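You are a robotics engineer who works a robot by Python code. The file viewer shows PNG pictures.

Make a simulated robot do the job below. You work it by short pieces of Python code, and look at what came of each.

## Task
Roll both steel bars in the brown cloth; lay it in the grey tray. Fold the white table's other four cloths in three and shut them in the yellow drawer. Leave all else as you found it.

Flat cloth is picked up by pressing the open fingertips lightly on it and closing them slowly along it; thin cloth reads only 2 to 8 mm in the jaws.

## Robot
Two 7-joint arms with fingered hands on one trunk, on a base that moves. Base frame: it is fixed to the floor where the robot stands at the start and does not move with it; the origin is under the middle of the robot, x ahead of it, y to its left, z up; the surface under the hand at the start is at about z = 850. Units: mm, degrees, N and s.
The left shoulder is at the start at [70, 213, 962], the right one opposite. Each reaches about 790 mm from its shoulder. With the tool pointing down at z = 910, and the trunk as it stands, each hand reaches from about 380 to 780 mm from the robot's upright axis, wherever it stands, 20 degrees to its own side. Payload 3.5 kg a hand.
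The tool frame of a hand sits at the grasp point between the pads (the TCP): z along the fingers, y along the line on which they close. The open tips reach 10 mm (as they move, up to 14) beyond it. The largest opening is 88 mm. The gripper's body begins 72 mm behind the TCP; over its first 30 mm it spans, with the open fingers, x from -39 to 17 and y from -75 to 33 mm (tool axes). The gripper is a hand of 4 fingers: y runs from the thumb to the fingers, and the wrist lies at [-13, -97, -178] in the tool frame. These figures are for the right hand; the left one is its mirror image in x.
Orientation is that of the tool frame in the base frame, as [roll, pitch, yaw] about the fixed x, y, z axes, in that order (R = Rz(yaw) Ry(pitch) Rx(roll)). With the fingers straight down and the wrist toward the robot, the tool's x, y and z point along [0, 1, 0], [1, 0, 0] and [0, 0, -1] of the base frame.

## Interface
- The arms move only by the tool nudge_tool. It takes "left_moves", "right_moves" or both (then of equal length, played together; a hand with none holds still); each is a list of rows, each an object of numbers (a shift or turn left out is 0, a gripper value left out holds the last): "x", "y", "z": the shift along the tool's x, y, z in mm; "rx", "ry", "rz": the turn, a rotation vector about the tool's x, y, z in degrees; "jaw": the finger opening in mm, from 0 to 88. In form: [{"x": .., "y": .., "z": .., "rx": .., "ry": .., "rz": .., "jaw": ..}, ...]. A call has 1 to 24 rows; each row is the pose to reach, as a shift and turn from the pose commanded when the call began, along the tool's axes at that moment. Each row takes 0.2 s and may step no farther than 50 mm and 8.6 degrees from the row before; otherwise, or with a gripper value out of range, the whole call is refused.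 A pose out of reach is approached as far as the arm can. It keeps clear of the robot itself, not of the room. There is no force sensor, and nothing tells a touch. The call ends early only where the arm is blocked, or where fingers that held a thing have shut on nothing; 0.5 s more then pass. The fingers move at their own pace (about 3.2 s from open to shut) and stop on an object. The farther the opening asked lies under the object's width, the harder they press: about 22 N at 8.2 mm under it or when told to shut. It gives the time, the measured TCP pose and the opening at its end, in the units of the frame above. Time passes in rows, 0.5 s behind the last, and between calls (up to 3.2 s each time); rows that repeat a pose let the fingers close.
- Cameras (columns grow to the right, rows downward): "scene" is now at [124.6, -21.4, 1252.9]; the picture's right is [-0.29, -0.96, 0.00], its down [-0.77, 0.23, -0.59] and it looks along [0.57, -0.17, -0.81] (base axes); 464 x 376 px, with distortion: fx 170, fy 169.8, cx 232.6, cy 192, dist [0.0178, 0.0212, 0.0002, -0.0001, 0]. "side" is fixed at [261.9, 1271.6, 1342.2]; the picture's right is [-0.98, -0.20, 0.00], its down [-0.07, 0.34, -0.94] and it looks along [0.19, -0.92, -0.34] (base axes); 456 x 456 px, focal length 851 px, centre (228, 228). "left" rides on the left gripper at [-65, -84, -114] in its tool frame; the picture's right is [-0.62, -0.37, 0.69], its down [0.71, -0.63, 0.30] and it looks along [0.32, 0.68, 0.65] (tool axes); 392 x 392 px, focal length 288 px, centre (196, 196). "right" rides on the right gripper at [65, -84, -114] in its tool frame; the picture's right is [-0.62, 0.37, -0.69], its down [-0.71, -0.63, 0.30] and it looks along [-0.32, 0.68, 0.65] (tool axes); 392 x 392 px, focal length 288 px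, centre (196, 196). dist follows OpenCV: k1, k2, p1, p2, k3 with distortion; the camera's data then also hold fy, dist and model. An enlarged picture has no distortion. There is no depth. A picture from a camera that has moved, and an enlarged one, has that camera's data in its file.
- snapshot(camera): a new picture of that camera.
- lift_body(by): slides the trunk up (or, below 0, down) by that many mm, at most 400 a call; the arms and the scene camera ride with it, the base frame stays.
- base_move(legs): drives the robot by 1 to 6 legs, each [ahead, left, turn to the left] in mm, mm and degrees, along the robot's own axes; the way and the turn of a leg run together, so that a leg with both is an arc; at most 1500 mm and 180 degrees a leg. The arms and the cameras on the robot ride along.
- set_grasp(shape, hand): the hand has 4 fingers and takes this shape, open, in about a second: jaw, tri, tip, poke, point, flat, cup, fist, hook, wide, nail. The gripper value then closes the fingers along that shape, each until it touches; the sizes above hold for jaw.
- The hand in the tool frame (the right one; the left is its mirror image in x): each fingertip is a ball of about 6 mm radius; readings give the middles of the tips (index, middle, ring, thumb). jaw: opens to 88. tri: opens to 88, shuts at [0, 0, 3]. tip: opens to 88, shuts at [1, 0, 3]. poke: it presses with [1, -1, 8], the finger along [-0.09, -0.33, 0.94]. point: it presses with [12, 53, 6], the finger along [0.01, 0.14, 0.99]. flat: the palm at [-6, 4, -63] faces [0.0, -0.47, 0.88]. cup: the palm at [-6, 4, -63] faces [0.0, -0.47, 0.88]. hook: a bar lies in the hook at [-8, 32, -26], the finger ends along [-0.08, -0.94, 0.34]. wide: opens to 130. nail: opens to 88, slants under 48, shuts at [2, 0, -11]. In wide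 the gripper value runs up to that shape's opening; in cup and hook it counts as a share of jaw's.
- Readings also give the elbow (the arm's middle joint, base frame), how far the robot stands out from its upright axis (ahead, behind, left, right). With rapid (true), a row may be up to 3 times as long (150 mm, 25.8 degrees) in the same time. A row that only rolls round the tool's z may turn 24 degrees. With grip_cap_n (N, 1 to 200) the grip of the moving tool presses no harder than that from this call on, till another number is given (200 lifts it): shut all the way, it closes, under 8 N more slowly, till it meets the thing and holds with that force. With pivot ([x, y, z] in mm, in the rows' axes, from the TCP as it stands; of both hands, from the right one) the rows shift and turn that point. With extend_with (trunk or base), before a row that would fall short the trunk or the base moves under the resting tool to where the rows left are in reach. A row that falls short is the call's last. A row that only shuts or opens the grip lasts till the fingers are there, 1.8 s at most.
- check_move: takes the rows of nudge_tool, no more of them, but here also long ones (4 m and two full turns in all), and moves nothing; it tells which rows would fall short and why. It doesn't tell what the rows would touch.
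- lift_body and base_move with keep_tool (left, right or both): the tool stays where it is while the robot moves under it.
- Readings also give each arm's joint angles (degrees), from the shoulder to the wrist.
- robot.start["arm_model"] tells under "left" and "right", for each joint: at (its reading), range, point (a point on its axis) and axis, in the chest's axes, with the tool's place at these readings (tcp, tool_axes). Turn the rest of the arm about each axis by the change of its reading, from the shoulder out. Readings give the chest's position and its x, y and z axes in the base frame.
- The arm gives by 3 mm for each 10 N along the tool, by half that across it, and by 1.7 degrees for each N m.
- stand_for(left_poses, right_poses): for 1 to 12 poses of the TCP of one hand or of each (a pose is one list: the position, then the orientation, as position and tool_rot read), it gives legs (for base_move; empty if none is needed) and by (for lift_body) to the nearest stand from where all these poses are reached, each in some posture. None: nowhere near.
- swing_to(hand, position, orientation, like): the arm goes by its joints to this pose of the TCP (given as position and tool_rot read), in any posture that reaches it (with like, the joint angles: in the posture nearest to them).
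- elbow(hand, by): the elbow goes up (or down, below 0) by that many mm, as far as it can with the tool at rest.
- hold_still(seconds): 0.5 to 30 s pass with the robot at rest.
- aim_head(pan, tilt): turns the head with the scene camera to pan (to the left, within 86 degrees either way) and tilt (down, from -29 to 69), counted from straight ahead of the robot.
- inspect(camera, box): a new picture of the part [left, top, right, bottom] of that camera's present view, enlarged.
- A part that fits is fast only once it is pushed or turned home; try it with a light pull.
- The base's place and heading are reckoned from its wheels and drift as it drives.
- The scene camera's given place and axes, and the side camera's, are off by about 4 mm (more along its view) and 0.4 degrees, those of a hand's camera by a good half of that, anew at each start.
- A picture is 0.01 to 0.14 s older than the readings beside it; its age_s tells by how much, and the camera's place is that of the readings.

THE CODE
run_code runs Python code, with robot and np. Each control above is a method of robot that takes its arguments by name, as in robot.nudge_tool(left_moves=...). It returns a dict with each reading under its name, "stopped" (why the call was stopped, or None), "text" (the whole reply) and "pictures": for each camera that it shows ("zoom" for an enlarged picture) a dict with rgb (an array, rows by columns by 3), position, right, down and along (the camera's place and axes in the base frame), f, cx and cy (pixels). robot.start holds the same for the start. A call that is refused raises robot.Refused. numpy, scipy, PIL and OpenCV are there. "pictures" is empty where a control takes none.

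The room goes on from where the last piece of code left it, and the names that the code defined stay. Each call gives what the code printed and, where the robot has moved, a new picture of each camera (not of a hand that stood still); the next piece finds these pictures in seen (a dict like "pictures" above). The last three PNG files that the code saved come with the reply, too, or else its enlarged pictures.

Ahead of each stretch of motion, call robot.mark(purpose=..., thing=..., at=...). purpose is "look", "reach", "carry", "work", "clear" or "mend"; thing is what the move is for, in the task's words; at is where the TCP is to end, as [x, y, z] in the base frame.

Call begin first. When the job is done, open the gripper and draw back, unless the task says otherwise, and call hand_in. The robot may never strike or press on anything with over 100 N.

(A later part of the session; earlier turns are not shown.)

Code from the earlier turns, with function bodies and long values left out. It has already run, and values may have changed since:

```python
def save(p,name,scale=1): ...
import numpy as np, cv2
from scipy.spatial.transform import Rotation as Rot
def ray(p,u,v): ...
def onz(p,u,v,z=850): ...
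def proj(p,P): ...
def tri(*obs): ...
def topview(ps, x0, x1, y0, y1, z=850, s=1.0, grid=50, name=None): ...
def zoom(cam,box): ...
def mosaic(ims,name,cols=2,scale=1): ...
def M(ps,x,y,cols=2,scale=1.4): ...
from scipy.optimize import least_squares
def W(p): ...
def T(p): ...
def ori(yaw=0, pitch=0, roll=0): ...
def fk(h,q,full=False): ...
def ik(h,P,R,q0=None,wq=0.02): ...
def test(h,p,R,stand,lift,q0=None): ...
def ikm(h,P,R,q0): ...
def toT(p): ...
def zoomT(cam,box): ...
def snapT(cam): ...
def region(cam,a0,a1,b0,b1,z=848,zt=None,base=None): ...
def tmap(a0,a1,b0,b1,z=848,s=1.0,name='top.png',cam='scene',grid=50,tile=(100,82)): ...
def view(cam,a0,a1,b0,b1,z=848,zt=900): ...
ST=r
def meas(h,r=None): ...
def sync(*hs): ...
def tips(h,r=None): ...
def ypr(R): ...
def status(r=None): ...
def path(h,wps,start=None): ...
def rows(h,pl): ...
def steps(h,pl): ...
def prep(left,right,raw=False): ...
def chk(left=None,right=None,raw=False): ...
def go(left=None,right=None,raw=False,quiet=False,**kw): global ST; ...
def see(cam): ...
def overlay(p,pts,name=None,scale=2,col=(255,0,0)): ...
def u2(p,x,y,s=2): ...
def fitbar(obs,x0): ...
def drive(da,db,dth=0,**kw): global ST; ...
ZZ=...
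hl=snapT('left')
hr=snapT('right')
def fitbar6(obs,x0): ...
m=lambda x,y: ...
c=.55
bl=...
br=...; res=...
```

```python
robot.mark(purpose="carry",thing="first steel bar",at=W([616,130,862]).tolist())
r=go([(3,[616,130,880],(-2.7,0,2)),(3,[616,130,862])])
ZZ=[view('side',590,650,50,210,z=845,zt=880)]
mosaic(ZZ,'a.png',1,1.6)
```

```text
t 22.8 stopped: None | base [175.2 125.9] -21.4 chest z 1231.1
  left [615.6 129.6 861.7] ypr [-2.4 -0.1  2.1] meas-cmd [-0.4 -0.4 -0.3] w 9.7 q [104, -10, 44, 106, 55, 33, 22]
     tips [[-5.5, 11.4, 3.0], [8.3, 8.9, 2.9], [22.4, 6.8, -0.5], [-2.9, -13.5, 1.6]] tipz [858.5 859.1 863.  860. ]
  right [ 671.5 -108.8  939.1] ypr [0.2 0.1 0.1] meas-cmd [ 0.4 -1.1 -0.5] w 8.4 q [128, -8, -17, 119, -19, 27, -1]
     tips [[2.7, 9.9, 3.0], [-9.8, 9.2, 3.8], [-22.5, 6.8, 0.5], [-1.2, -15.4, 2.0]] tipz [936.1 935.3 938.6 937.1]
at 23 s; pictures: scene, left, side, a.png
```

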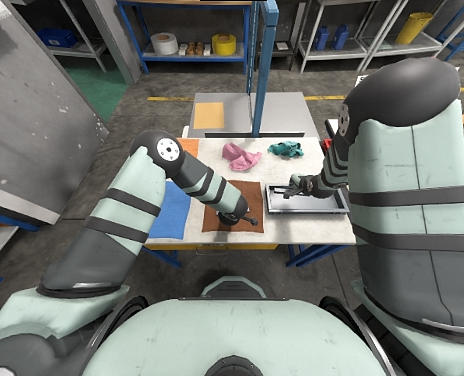

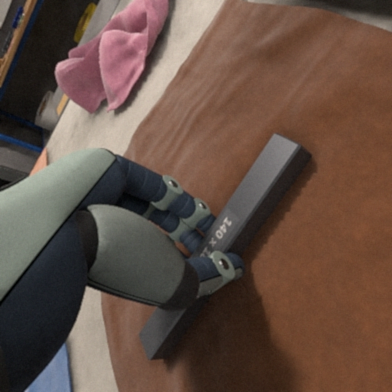

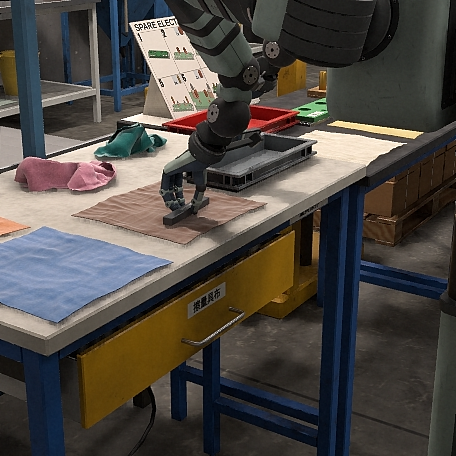

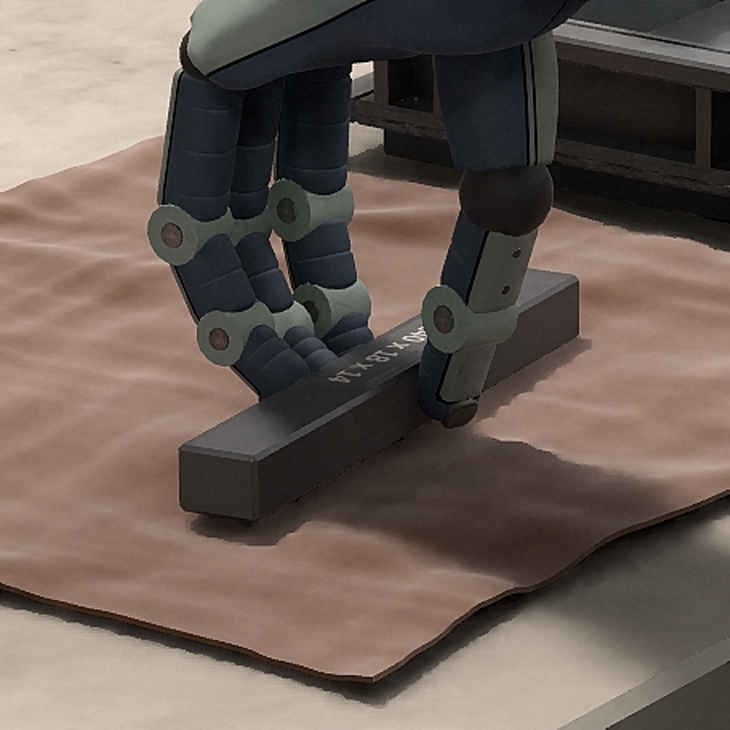

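```python
hl=snapT('left')
save(hl,'a.png',2.5)
topview(hl,540,700,30,240,z=862,s=4,name='top.png',grid=20);
```

```text
at 23 s; pictures: a.png, top.png
```

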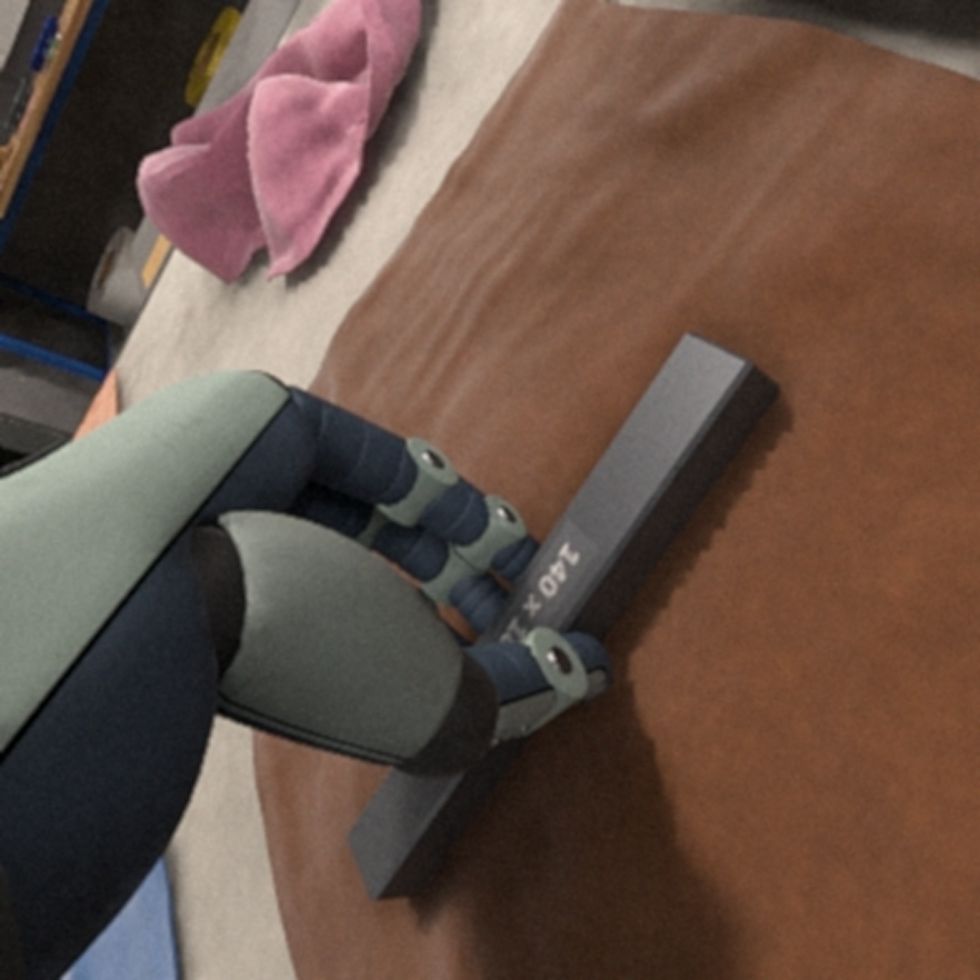

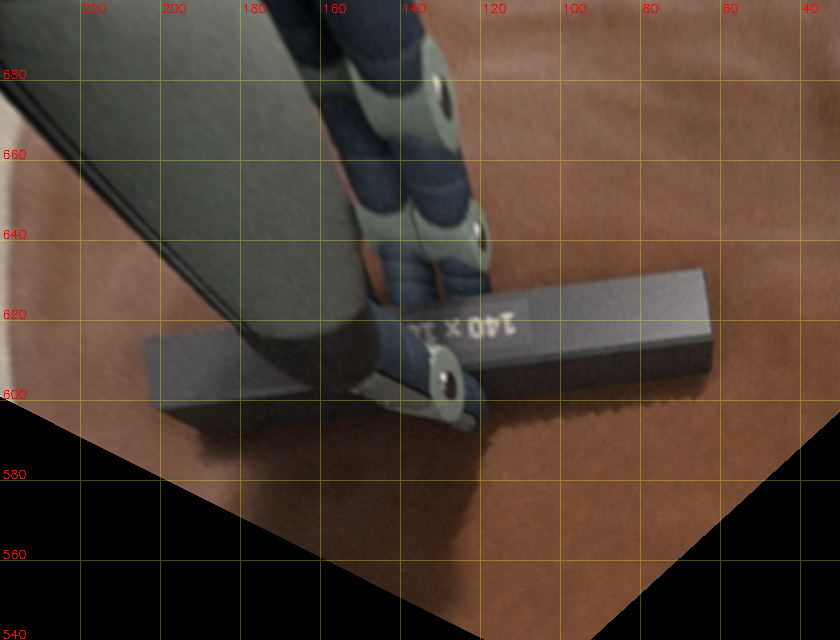

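```python
r=go([(2,[616,130,859.5],(-10,0,2)),(1,None,None,34)],quiet=True)
robot.mark(purpose="carry",thing="second steel bar",at=W([650,136,872]).tolist())
sync('right')
r=go([(3,[612,135,895]),(6,[560,275,925],(0,0,0)),(4,None)],[(3,[670,-85,938]),(7,[652,125,900],(9.5,0,2)),(3,[650,136,872])])
hr=snapT('right')
topview(hr,570,700,30,240,z=872,s=4,name='top.png',grid=20);
topview(hr,570,700,30,240,z=861,s=4,name='top2.png',grid=20);
mosaic([view('side',590,670,50,210,z=845,zt=880)],'a.png',1,1.6)
```

```text
t 28.6 stopped: None | base [175.2 125.9] -21.4 chest z 1230.6
  left [560.4 274.2 925. ] ypr [0.  0.1 0.1] meas-cmd [ 0.4 -0.8  0. ] w 33.6 q [119, 14, 35, 139, 52, 46, 23]
     tips [[-5.2, 21.7, 4.0], [9.7, 23.4, 3.1], [23.2, 23.1, 0.3], [-1.1, -24.2, 1.8]] tipz [921.  922.  924.8 923.2]
  right [650.8 135.9 872.3] ypr [ 9.6 -0.1  2. ] meas-cmd [ 0.8 -0.1  0.3] w 9.4 q [112, -12, 32, 104, 31, 28, 11]
     tips [[2.7, 9.9, 3.0], [-10.0, 8.6, 3.0], [-24.0, 7.8, 0.8], [-1.1, -14.9, 1.9]] tipz [869.4 868.9 870.6 870.4]
at 29 s; pictures: scene, right, left, side, top.png, top2.png, a.png
```

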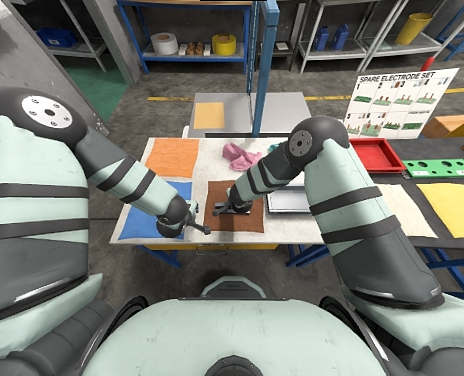

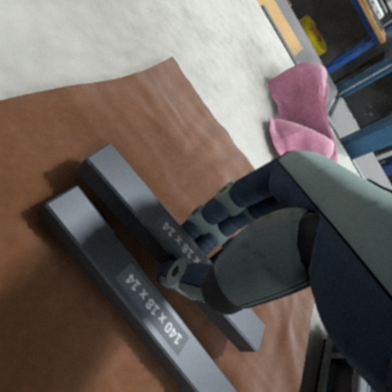

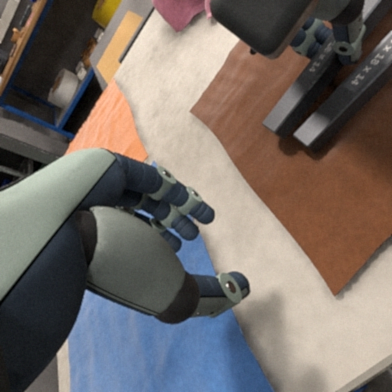

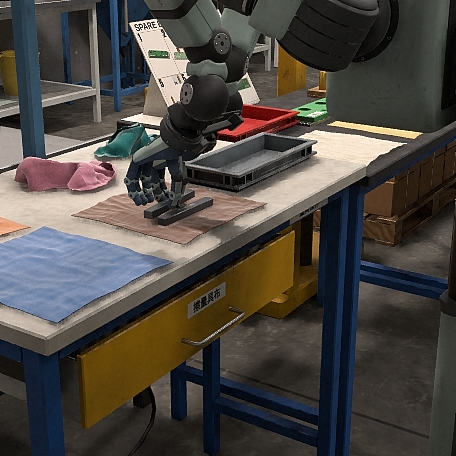

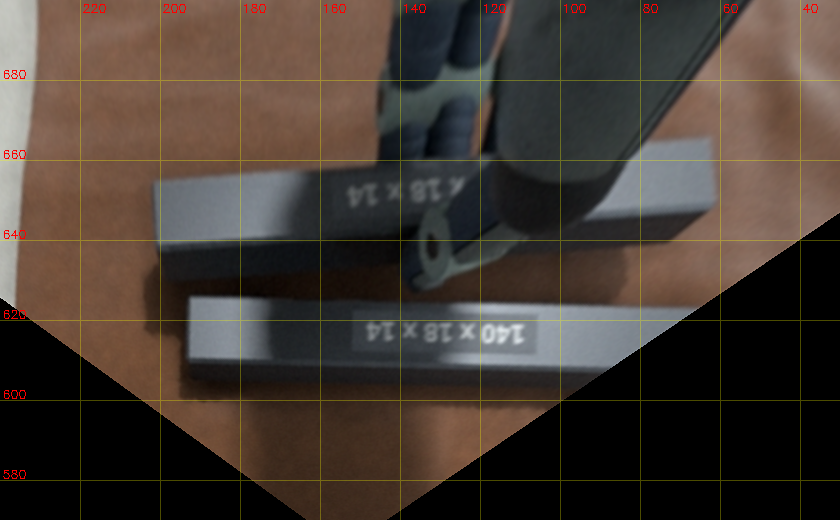

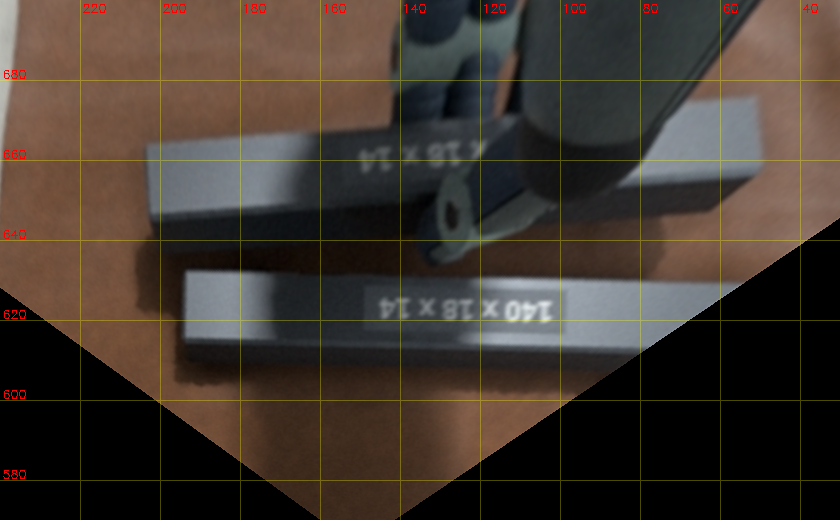

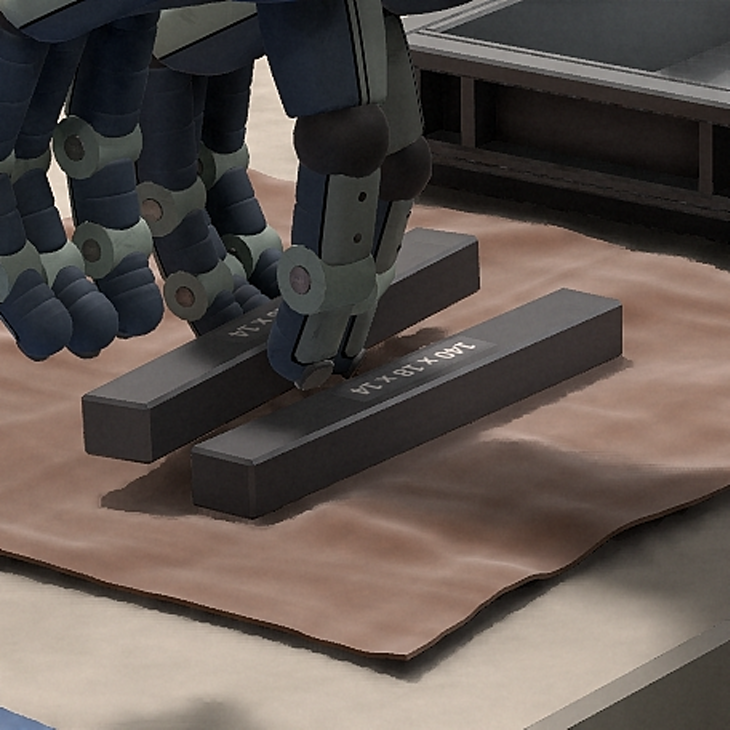

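```python
sync('right')
def byfinger(F,o,jaw,side=1):
    R=ori(*o); return np.array(F,float)-R@np.array([0,side*(jaw/2+6),3.])
r=go(None,[(2,[658,129,868],(4,0,2)),(2,[658,129,861]),(1,None,None,21)],quiet=True)
wp=[]
for F,o,j in [([675.5,129,858],(3,-8,1),21),([675.5,130,858],(2,-16,0),24),([675,131,858],(0,-24,0),30),([671,132,857.5],(-1,-30,0),30),([664,132,857],(-1,-30,0),30),([658,132,857],(-1,-30,0),30),([653,132,857],(-1,-30,0),30)]:
    wp.append((1,byfinger(F,o,j),o,j))
r=go(None,wp)
hr=snapT('right')
topview(hr,570,700,30,240,z=862,s=4,name='top2.png',grid=20);
mosaic([view('side',590,670,50,210,z=845,zt=880)],'a.png',1,1.6)
```

```text
t 33.3 stopped: None | base [175.2 125.9] -21.4 chest z 1231.1
  left [560.4 274.4 925.2] ypr [0.  0.1 0.1] meas-cmd [ 0.4 -0.6  0.2] w 33.6 q [119, 14, 35, 139, 52, 46, 23]
     tips [[-5.2, 21.7, 4.0], [9.7, 23.4, 3.1], [23.2, 23.1, 0.3], [-1.1, -24.2, 1.8]] tipz [921.2 922.2 925.  923.4]
  right [635.8 132.7 870. ] ypr [ -1.  -29.7   0. ] meas-cmd [-0.5  0.4 -0.1] w 29.4 q [106, -8, 39, 83, 39, -14, 5]
     tips [[5.0, 21.0, 2.8], [-8.7, 21.1, 3.1], [-22.8, 21.0, 0.7], [-0.3, -22.6, 2.7]] tipz [857.2 856.9 859.  878.9]
at 33 s; pictures: scene, right, side, top2.png, a.png
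```

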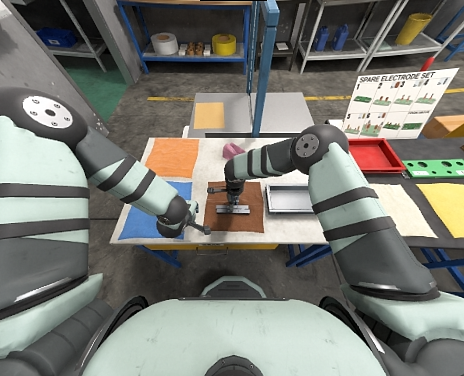

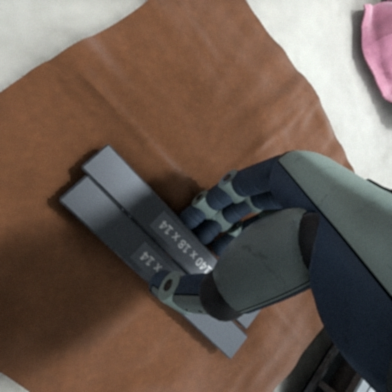

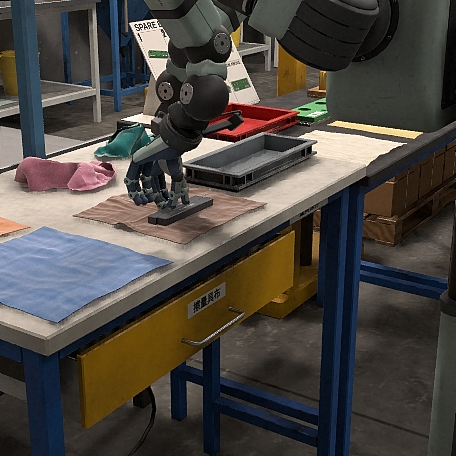

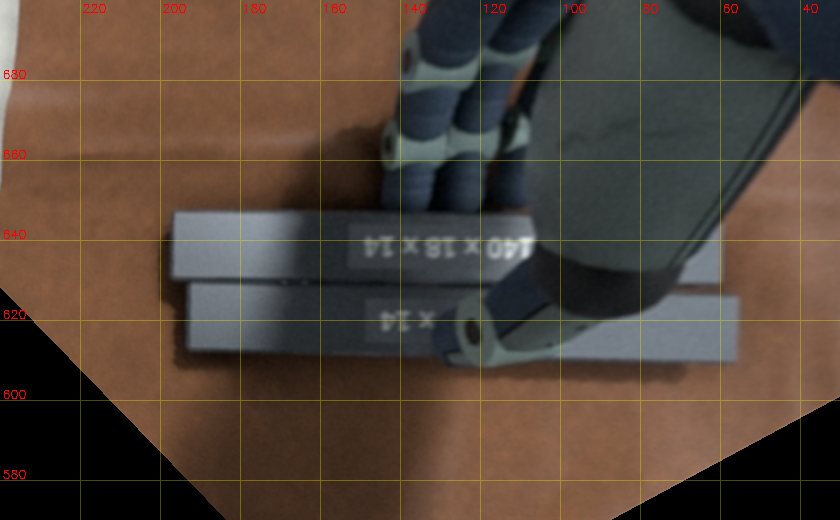

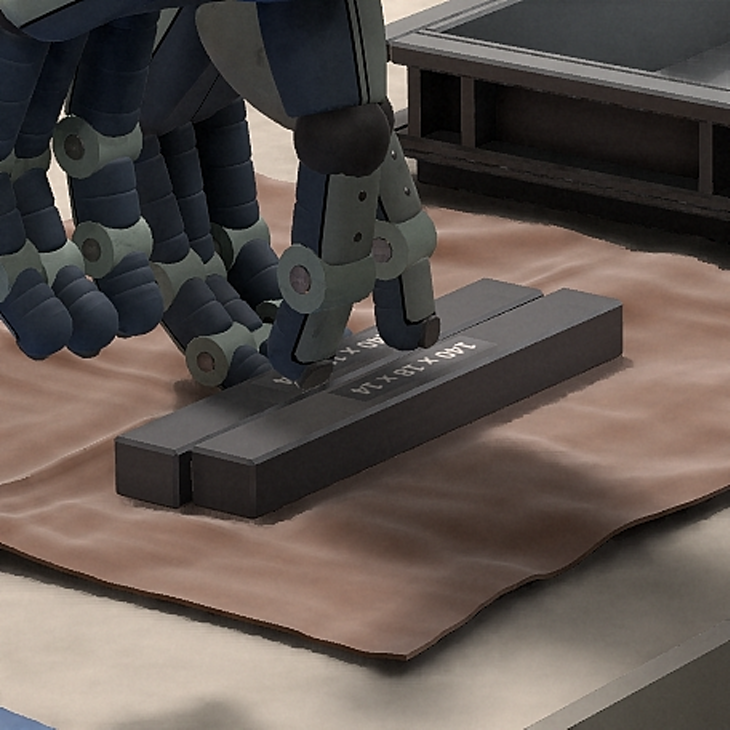

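```python
sync()
L=[(5,[545,250,900]),(8,[542,224,866],(0,4,0),30)]
Rr=[(2,[641,128,898],(-1,-26,0),30),(7,[565,45,900],(0,4,0)),(4,[542,40,866])]
chk(L,Rr)
```

```text
left rows 13 max step [8.6 0.5]
right rows 13 max step [21.7  4.3]
every row is in reach
left fingertips at the last pose, as now bent (base frame): [[605.0, -4.0, 863.0], [611.0, 10.0, 864.0], [616.0, 22.0, 867.0], [564.0, 18.0, 862.0]]
right fingertips at the last pose, as now bent (base frame): [[540.0, -165.0, 864.0], [535.0, -178.0, 864.0], [530.0, -191.0, 867.0], [499.0, -154.0, 862.0]]
at 33 s; pictures: scene, side
```

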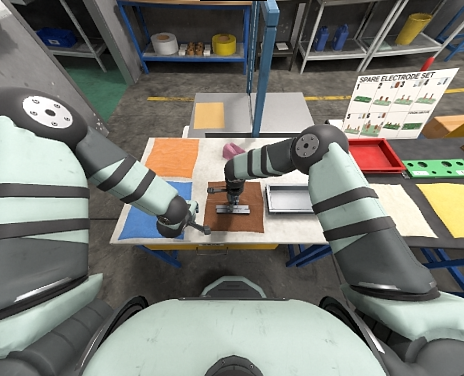

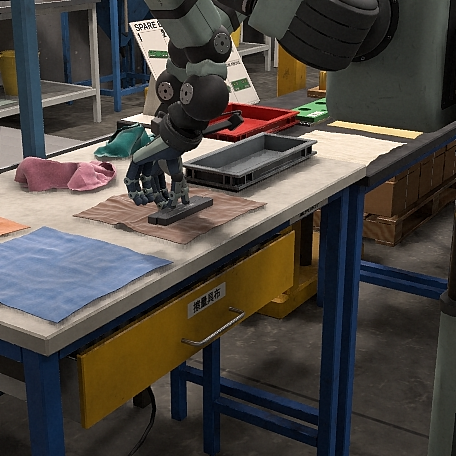

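```python
robot.mark(purpose="reach",thing="brown cloth near edge",at=W([542,40,866]).tolist())
L=[(5,[552,268,915]),(8,[542,224,866],(0,4,0),30)]
r=go(L,Rr)
def handmaps(a0,a1,bl,br,z=(846,848),s=4,hw=70,name='top.png'):
    ims=[]
    for h,b,zz in (('left',bl,z[0]),('right',br,z[1])):
        p=snapT(h); im=topview(p,a0,a1,b-hw,b+hw,z=zz,s=s,grid=20)
        for t in tips(h): cv2.circle(im,(int((b+hw-t[1])*s),int((a1-t[0])*s)),int(6*s),(0,255,0),1)
        ims.append(im)
    mosaic(ims,name)
handmaps(470,640,215,50)
mosaic([view('side',500,590,180,270,z=845,zt=880),view('side',500,590,0,90,z=845,zt=880)],'a.png',2,1.4)
```

```text
t 36.5 stopped: None | base [175.2 125.9] -21.4 chest z 1232.2
  left [541.9 223.  865.6] ypr [-0.   3.6 -0.1] meas-cmd [-0.1 -1.  -0.4] w 29.6 q [103, -11, 34, 131, 68, 52, 55]
     tips [[-4.2, 20.8, 4.1], [8.4, 20.9, 3.0], [23.3, 21.7, 0.6], [0.2, -22.0, 3.3]] tipz [862.8 863.9 866.3 860.9]
  right [542.6  39.5 865.7] ypr [ 0.2  3.8 -0.2] meas-cmd [ 0.6 -0.5 -0.3] w 29.4 q [103, -12, 36, 130, 70, 51, 56]
     tips [[5.0, 21.0, 2.8], [-8.7, 21.1, 3.1], [-22.8, 21.0, 0.7], [-0.3, -22.6, 2.7]] tipz [864.3 864.  866.5 861.5]
at 37 s; pictures: scene, right, left, side, top.png, a.png
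```

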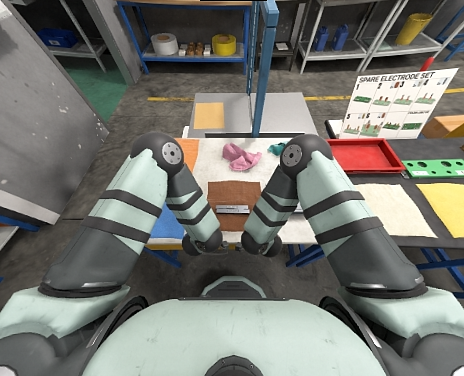

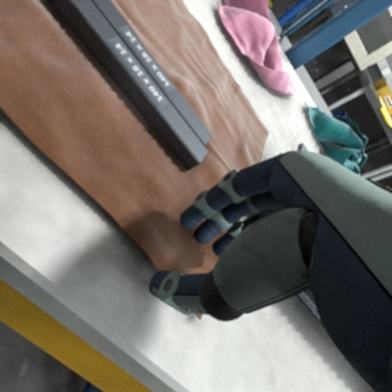

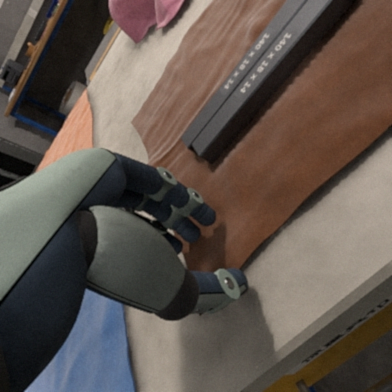

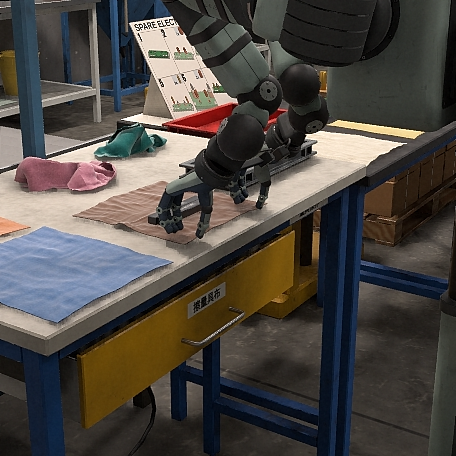

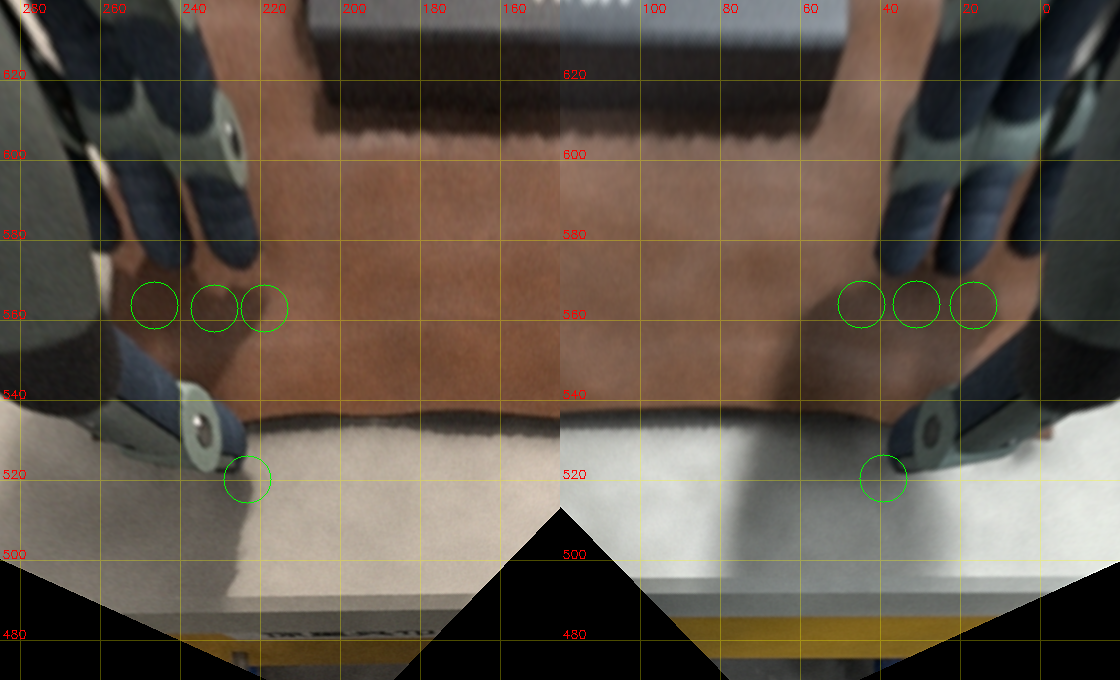

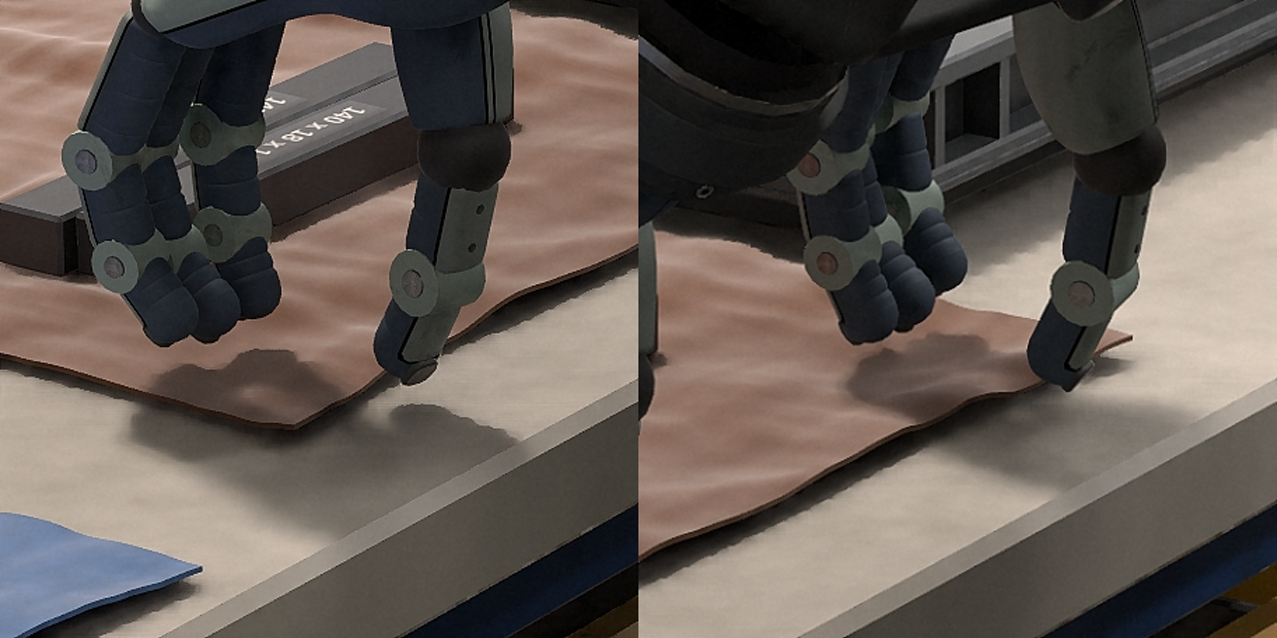

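```python
r=go([(3,[547,225,855],(0,4,0))],[(3,[547,41,856.5],(0,4,0))])
mosaic([view('side',500,590,180,270,z=845,zt=880),view('side',500,590,0,90,z=845,zt=880)],'a.png',2,1.4)
```

```text
t 37.6 stopped: None | base [175.1 125.8] -21.4 chest z 1232.3
  left [544.8 223.4 860. ] ypr [-0.1  3.4 -0.2] meas-cmd [-2.2 -1.6  5. ] w 30.9 q [103, -9, 34, 129, 64, 53, 49]
     tips [[-4.2, 20.8, 4.1], [8.4, 20.9, 3.0], [23.3, 21.7, 0.6], [0.0, -21.7, 2.0]] tipz [857.2 858.2 860.6 856.7]
  right [545.   40.  860.8] ypr [ 0.4  3.6 -0.3] meas-cmd [-2.  -1.   4.3] w 30.4 q [102, -10, 35, 128, 67, 51, 51]
     tips [[5.0, 21.0, 2.8], [-8.7, 21.1, 3.1], [-22.8, 21.0, 0.7], [-1.1, -21.8, 1.4]] tipz [859.3 859.1 861.5 858. ]
at 38 s; pictures: scene, right, left, side, a.png
```

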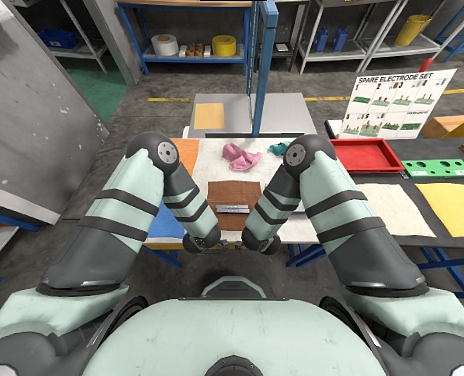

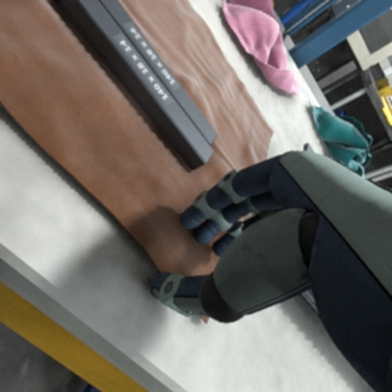

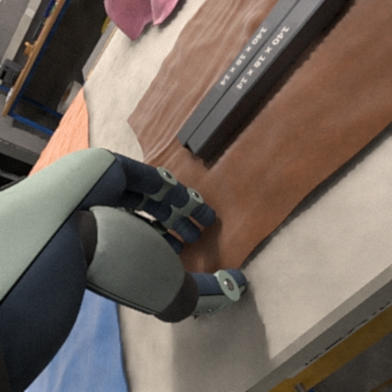

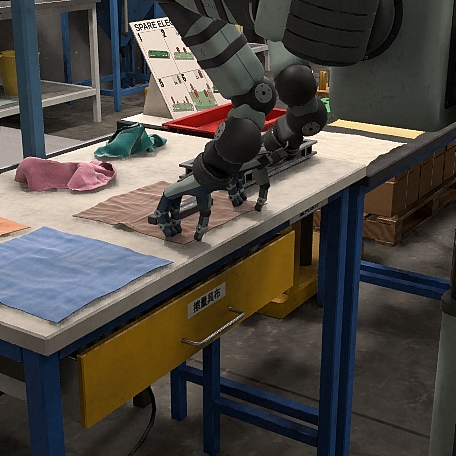

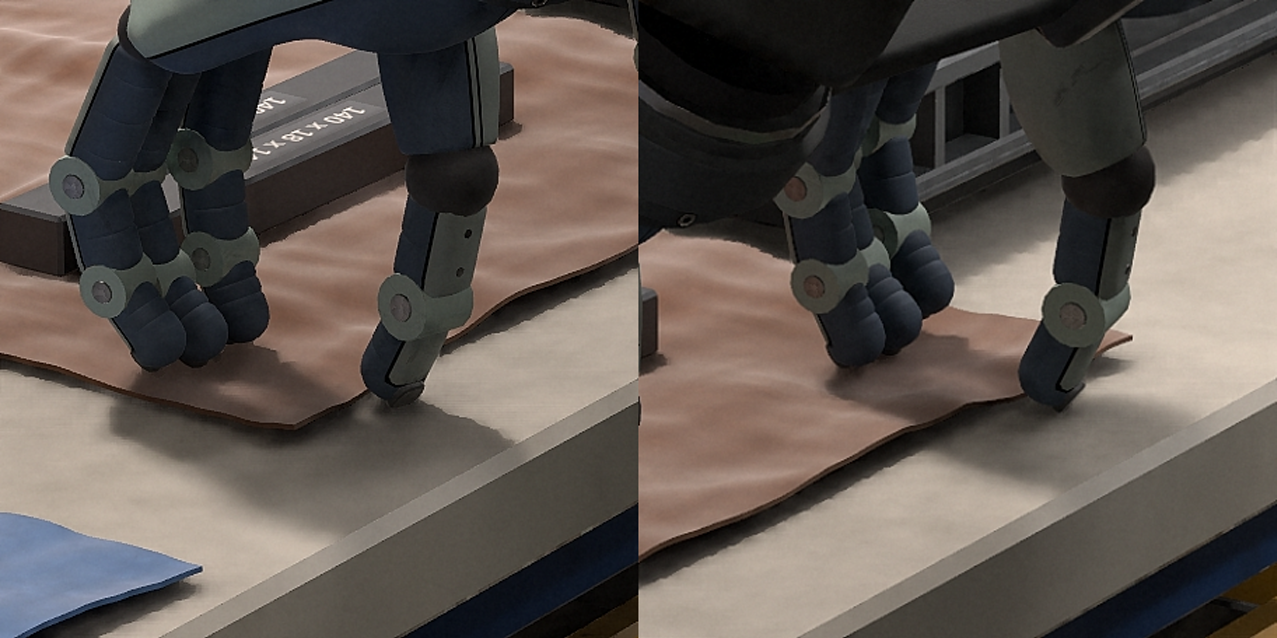

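```python
robot.mark(purpose="work",thing="brown cloth near edge",at=W([560,41,858]).tolist())
def closing(P,o,j0,da,n=6,dz=0,hold=2):
    wp=[]
    for k in range(1,n+1):
        wp.append((1,np.array(P,float)+np.array([da*k/n,0,dz*k/n]),o,j0*(1-k/n)))
    if hold: wp.append((hold,None))
    return wp
r=go([(1,[546,224.5,857],(0,0.5,0))]+closing([546,224.5,857],(0,0.5,0),30,13),[(1,[546,41,858.3],(0,0.5,0))]+closing([546,41,858.3],(0,0.5,0),30,13))
mosaic([view('side',510,600,180,270,z=845,zt=880),view('side',510,600,0,90,z=845,zt=880),zoomT('left',[130,160,300,330]),zoomT('right',[92,160,262,330])],'a.png',2,1.4)
```

```text
t 39.9 stopped: None | base [175.1 125.8] -21.4 chest z 1232.2
  left [558.3 224.4 859. ] ypr [ 0.2  0.6 -0.3] meas-cmd [-0.7 -0.1  2. ] w 4.0 q [106, -3, 34, 127, 54, 49, 35]
     tips [[-5.8, 8.2, 2.6], [9.7, 4.1, 0.7], [22.3, 2.7, 0.0], [-3.3, -2.3, 0.6]] tipz [856.5 858.3 858.9 858.4]
  right [559.   40.7 860.4] ypr [ 0.1  0.4 -0.2] meas-cmd [ 0.  -0.3  2.1] w 0.0 q [105, -4, 36, 126, 57, 48, 37]
     tips [[4.2, 1.9, 2.6], [-8.8, 1.0, 4.1], [-23.2, -1.0, 0.1], [-0.6, -4.0, 3.5]] tipz [857.8 856.3 860.4 856.9]
at 40 s; pictures: scene, right, left, side, a.png
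```

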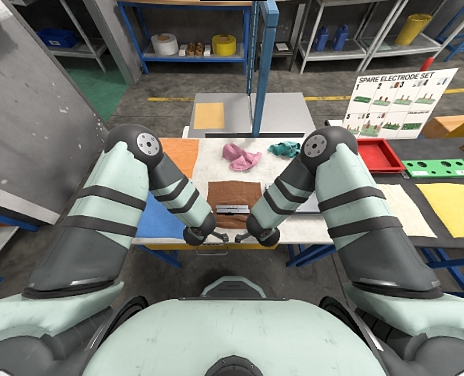

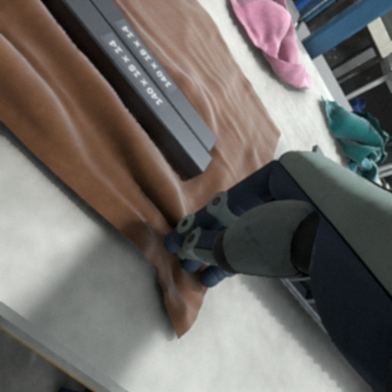

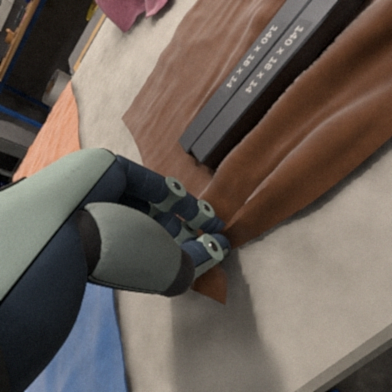

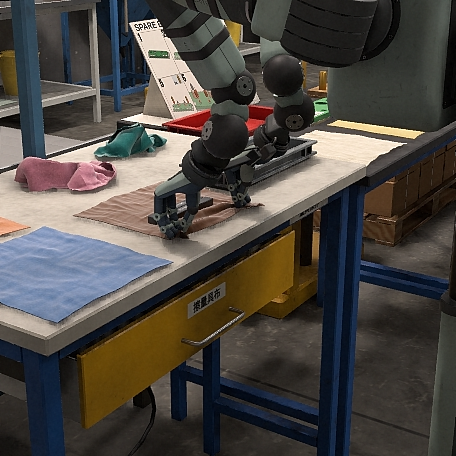

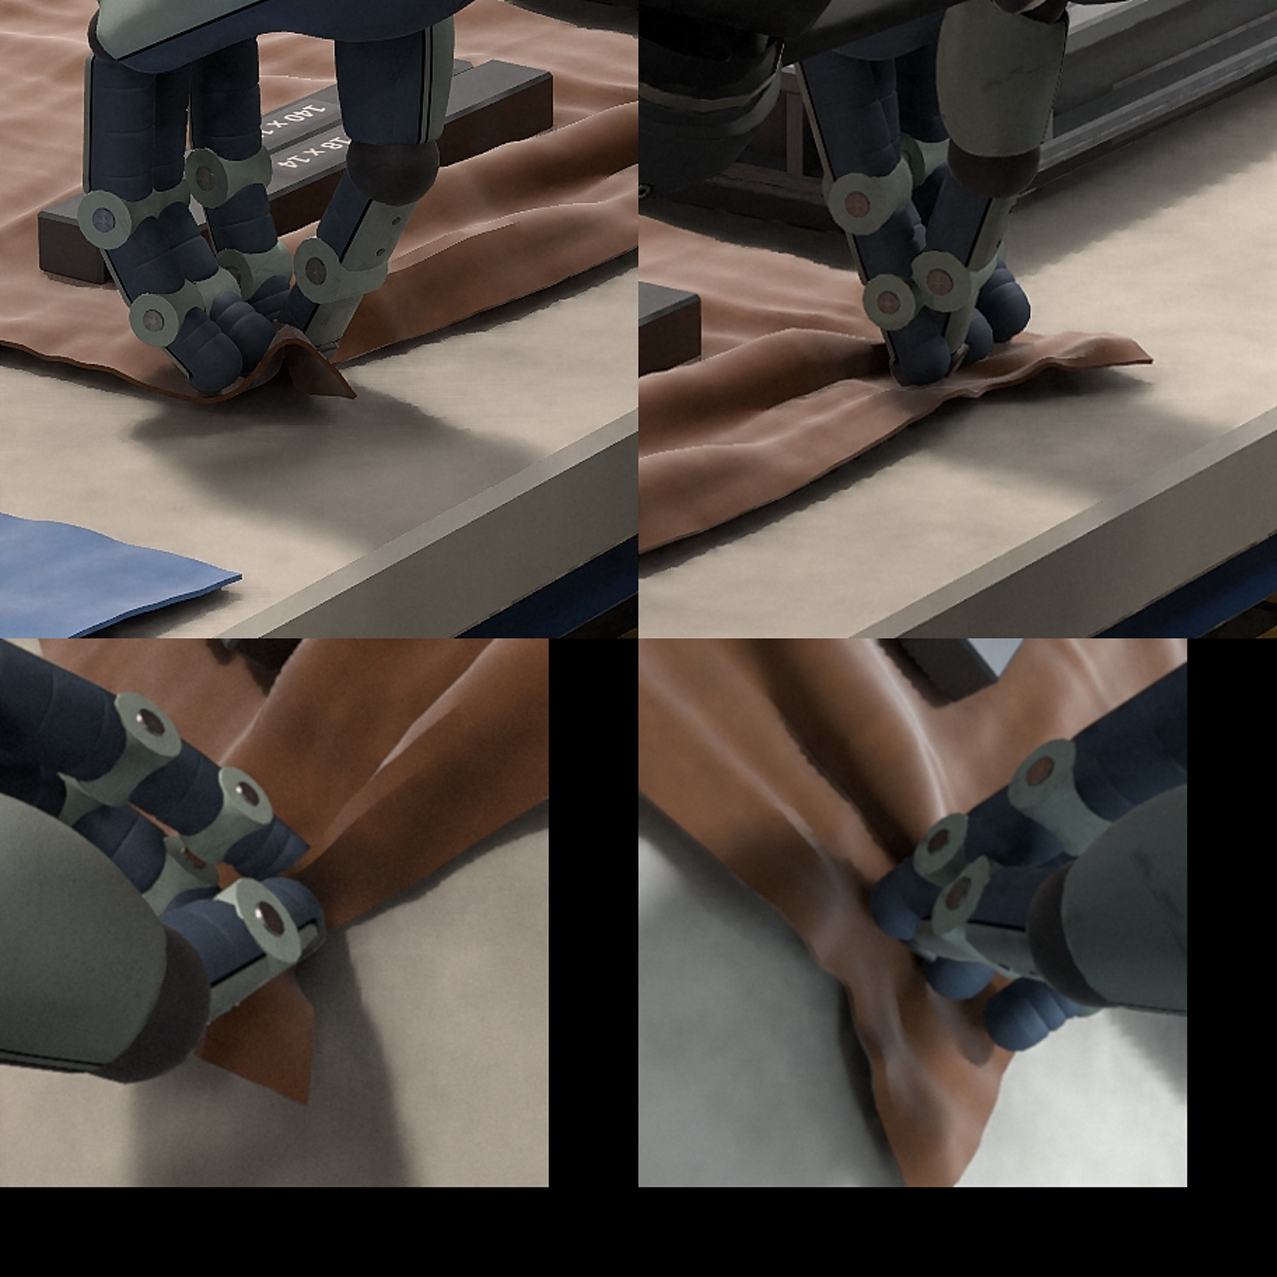

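```python
robot.mark(purpose="mend",thing="brown cloth near edge",at=W([549,41,864]).tolist())
r=go(None,[(3,[546,41,858.3]),(2,[546,41,866],(0,-3,0),34),(4,[549,41,864])])
handmaps(490,640,215,50,z=(852,853))
mosaic([view('side',510,600,180,270,z=845,zt=880),view('side',510,600,0,90,z=845,zt=880)],'a.png',2,1.4)
```

```text
t 43.4 stopped: None | base [175.2 125.9] -21.4 chest z 1231.9
  left [558.6 223.5 859.5] ypr [ 0.1  0.6 -0.4] meas-cmd [-0.4 -1.   2.5] w 1.1 q [106, -3, 34, 127, 54, 49, 35]
     tips [[-6.3, 8.9, 3.0], [9.0, 1.8, 0.3], [21.9, 0.3, 0.5], [-3.1, -1.3, -0.1]] tipz [856.6 859.2 858.9 859.6]
  right [549.3  40.7 864.1] ypr [-0.1 -2.9 -0.2] meas-cmd [ 0.3 -0.3  0.1] w 32.1 q [107, -2, 37, 127, 55, 44, 34]
     tips [[5.3, 22.6, 3.7], [-9.9, 22.2, 2.4], [-23.0, 22.6, -0.5], [-0.2, -23.1, 2.5]] tipz [859.2 860.6 863.5 862.8]
at 44 s; pictures: scene, right, side, top.png, a.png
```

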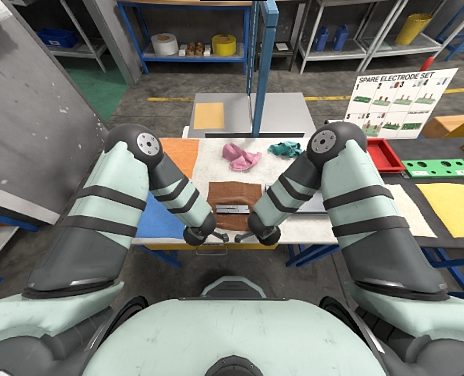

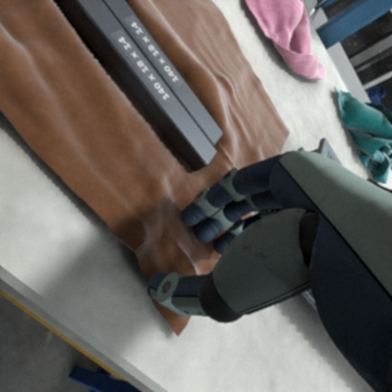

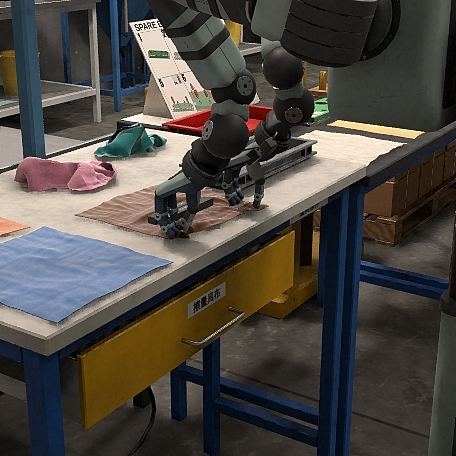

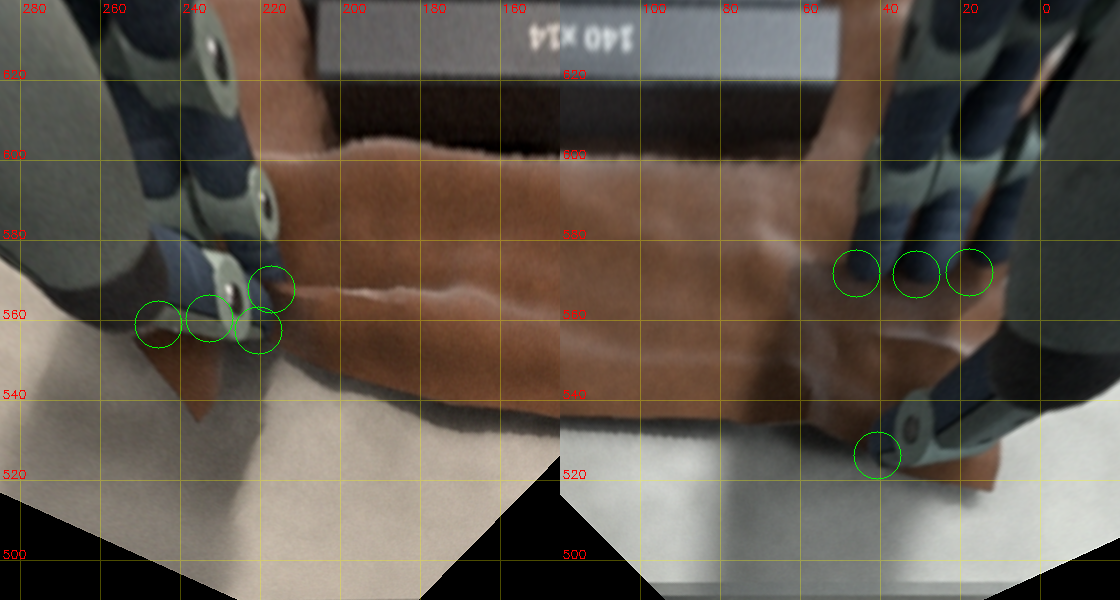

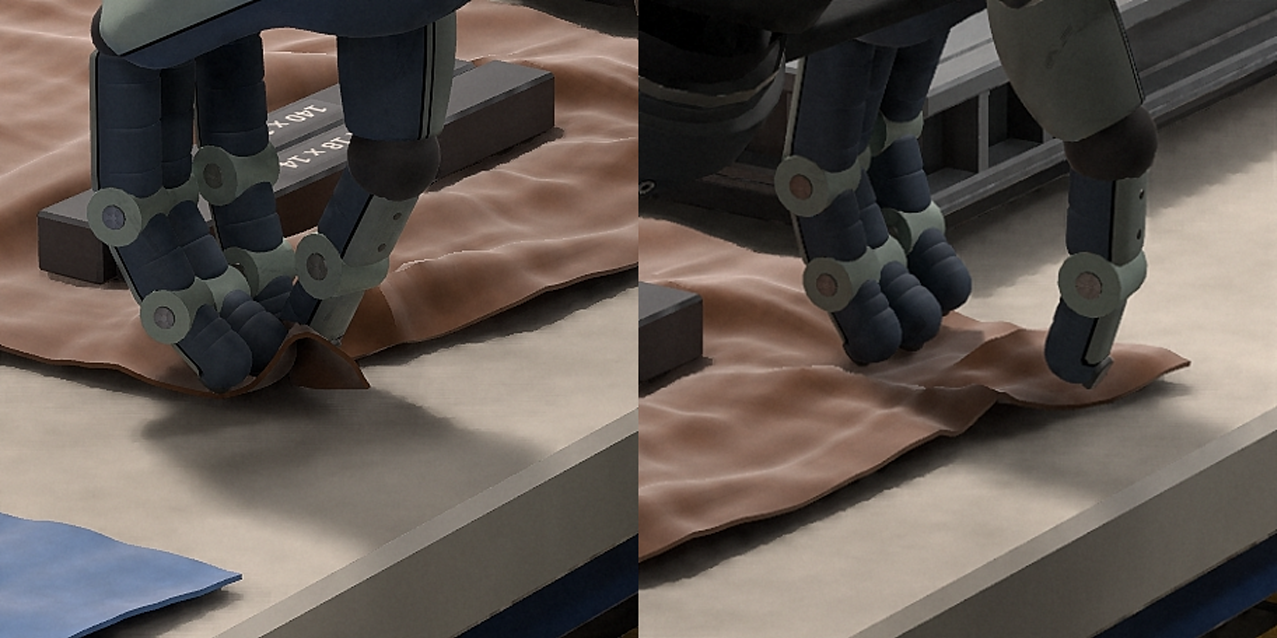

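```python
robot.mark(purpose="work",thing="brown cloth near edge",at=W([556,41,857]).tolist())
r=go(None,[(2,[549,41,857.3],(0,-1,0))]+closing([549,41,857.3],(0,-1,0),34,6,n=7))
mosaic([view('side',510,600,180,270,z=845,zt=880),view('side',510,600,0,90,z=845,zt=880),zoomT('left',[130,160,300,330]),zoomT('right',[92,160,262,330])],'a.png',2,1.4)
```

```text
t 49.0 stopped: None | base [175.1 125.8] -21.4 chest z 1232.3
  left [558.5 224.  859.9] ypr [ 0.1  0.7 -0.3] meas-cmd [-0.5 -0.5  2.9] w 0.0 q [106, -3, 34, 127, 54, 49, 35]
     tips [[-6.3, 8.9, 3.0], [9.2, 1.7, 0.3], [23.7, -0.1, 0.4], [-3.4, -1.3, 0.6]] tipz [857.  859.6 859.4 859.3]
  right [554.8  40.6 860.3] ypr [-0.1 -1.  -0.1] meas-cmd [-0.2 -0.4  3. ] w 0.0 q [106, -3, 36, 126, 56, 46, 35]
     tips [[5.0, 5.2, 4.5], [-8.8, 5.7, 3.8], [-23.1, -0.6, 1.0], [-1.3, -1.7, 2.6]] tipz [855.7 856.4 859.4 857.7]
at 49 s; pictures: scene, right, side, a.png
```

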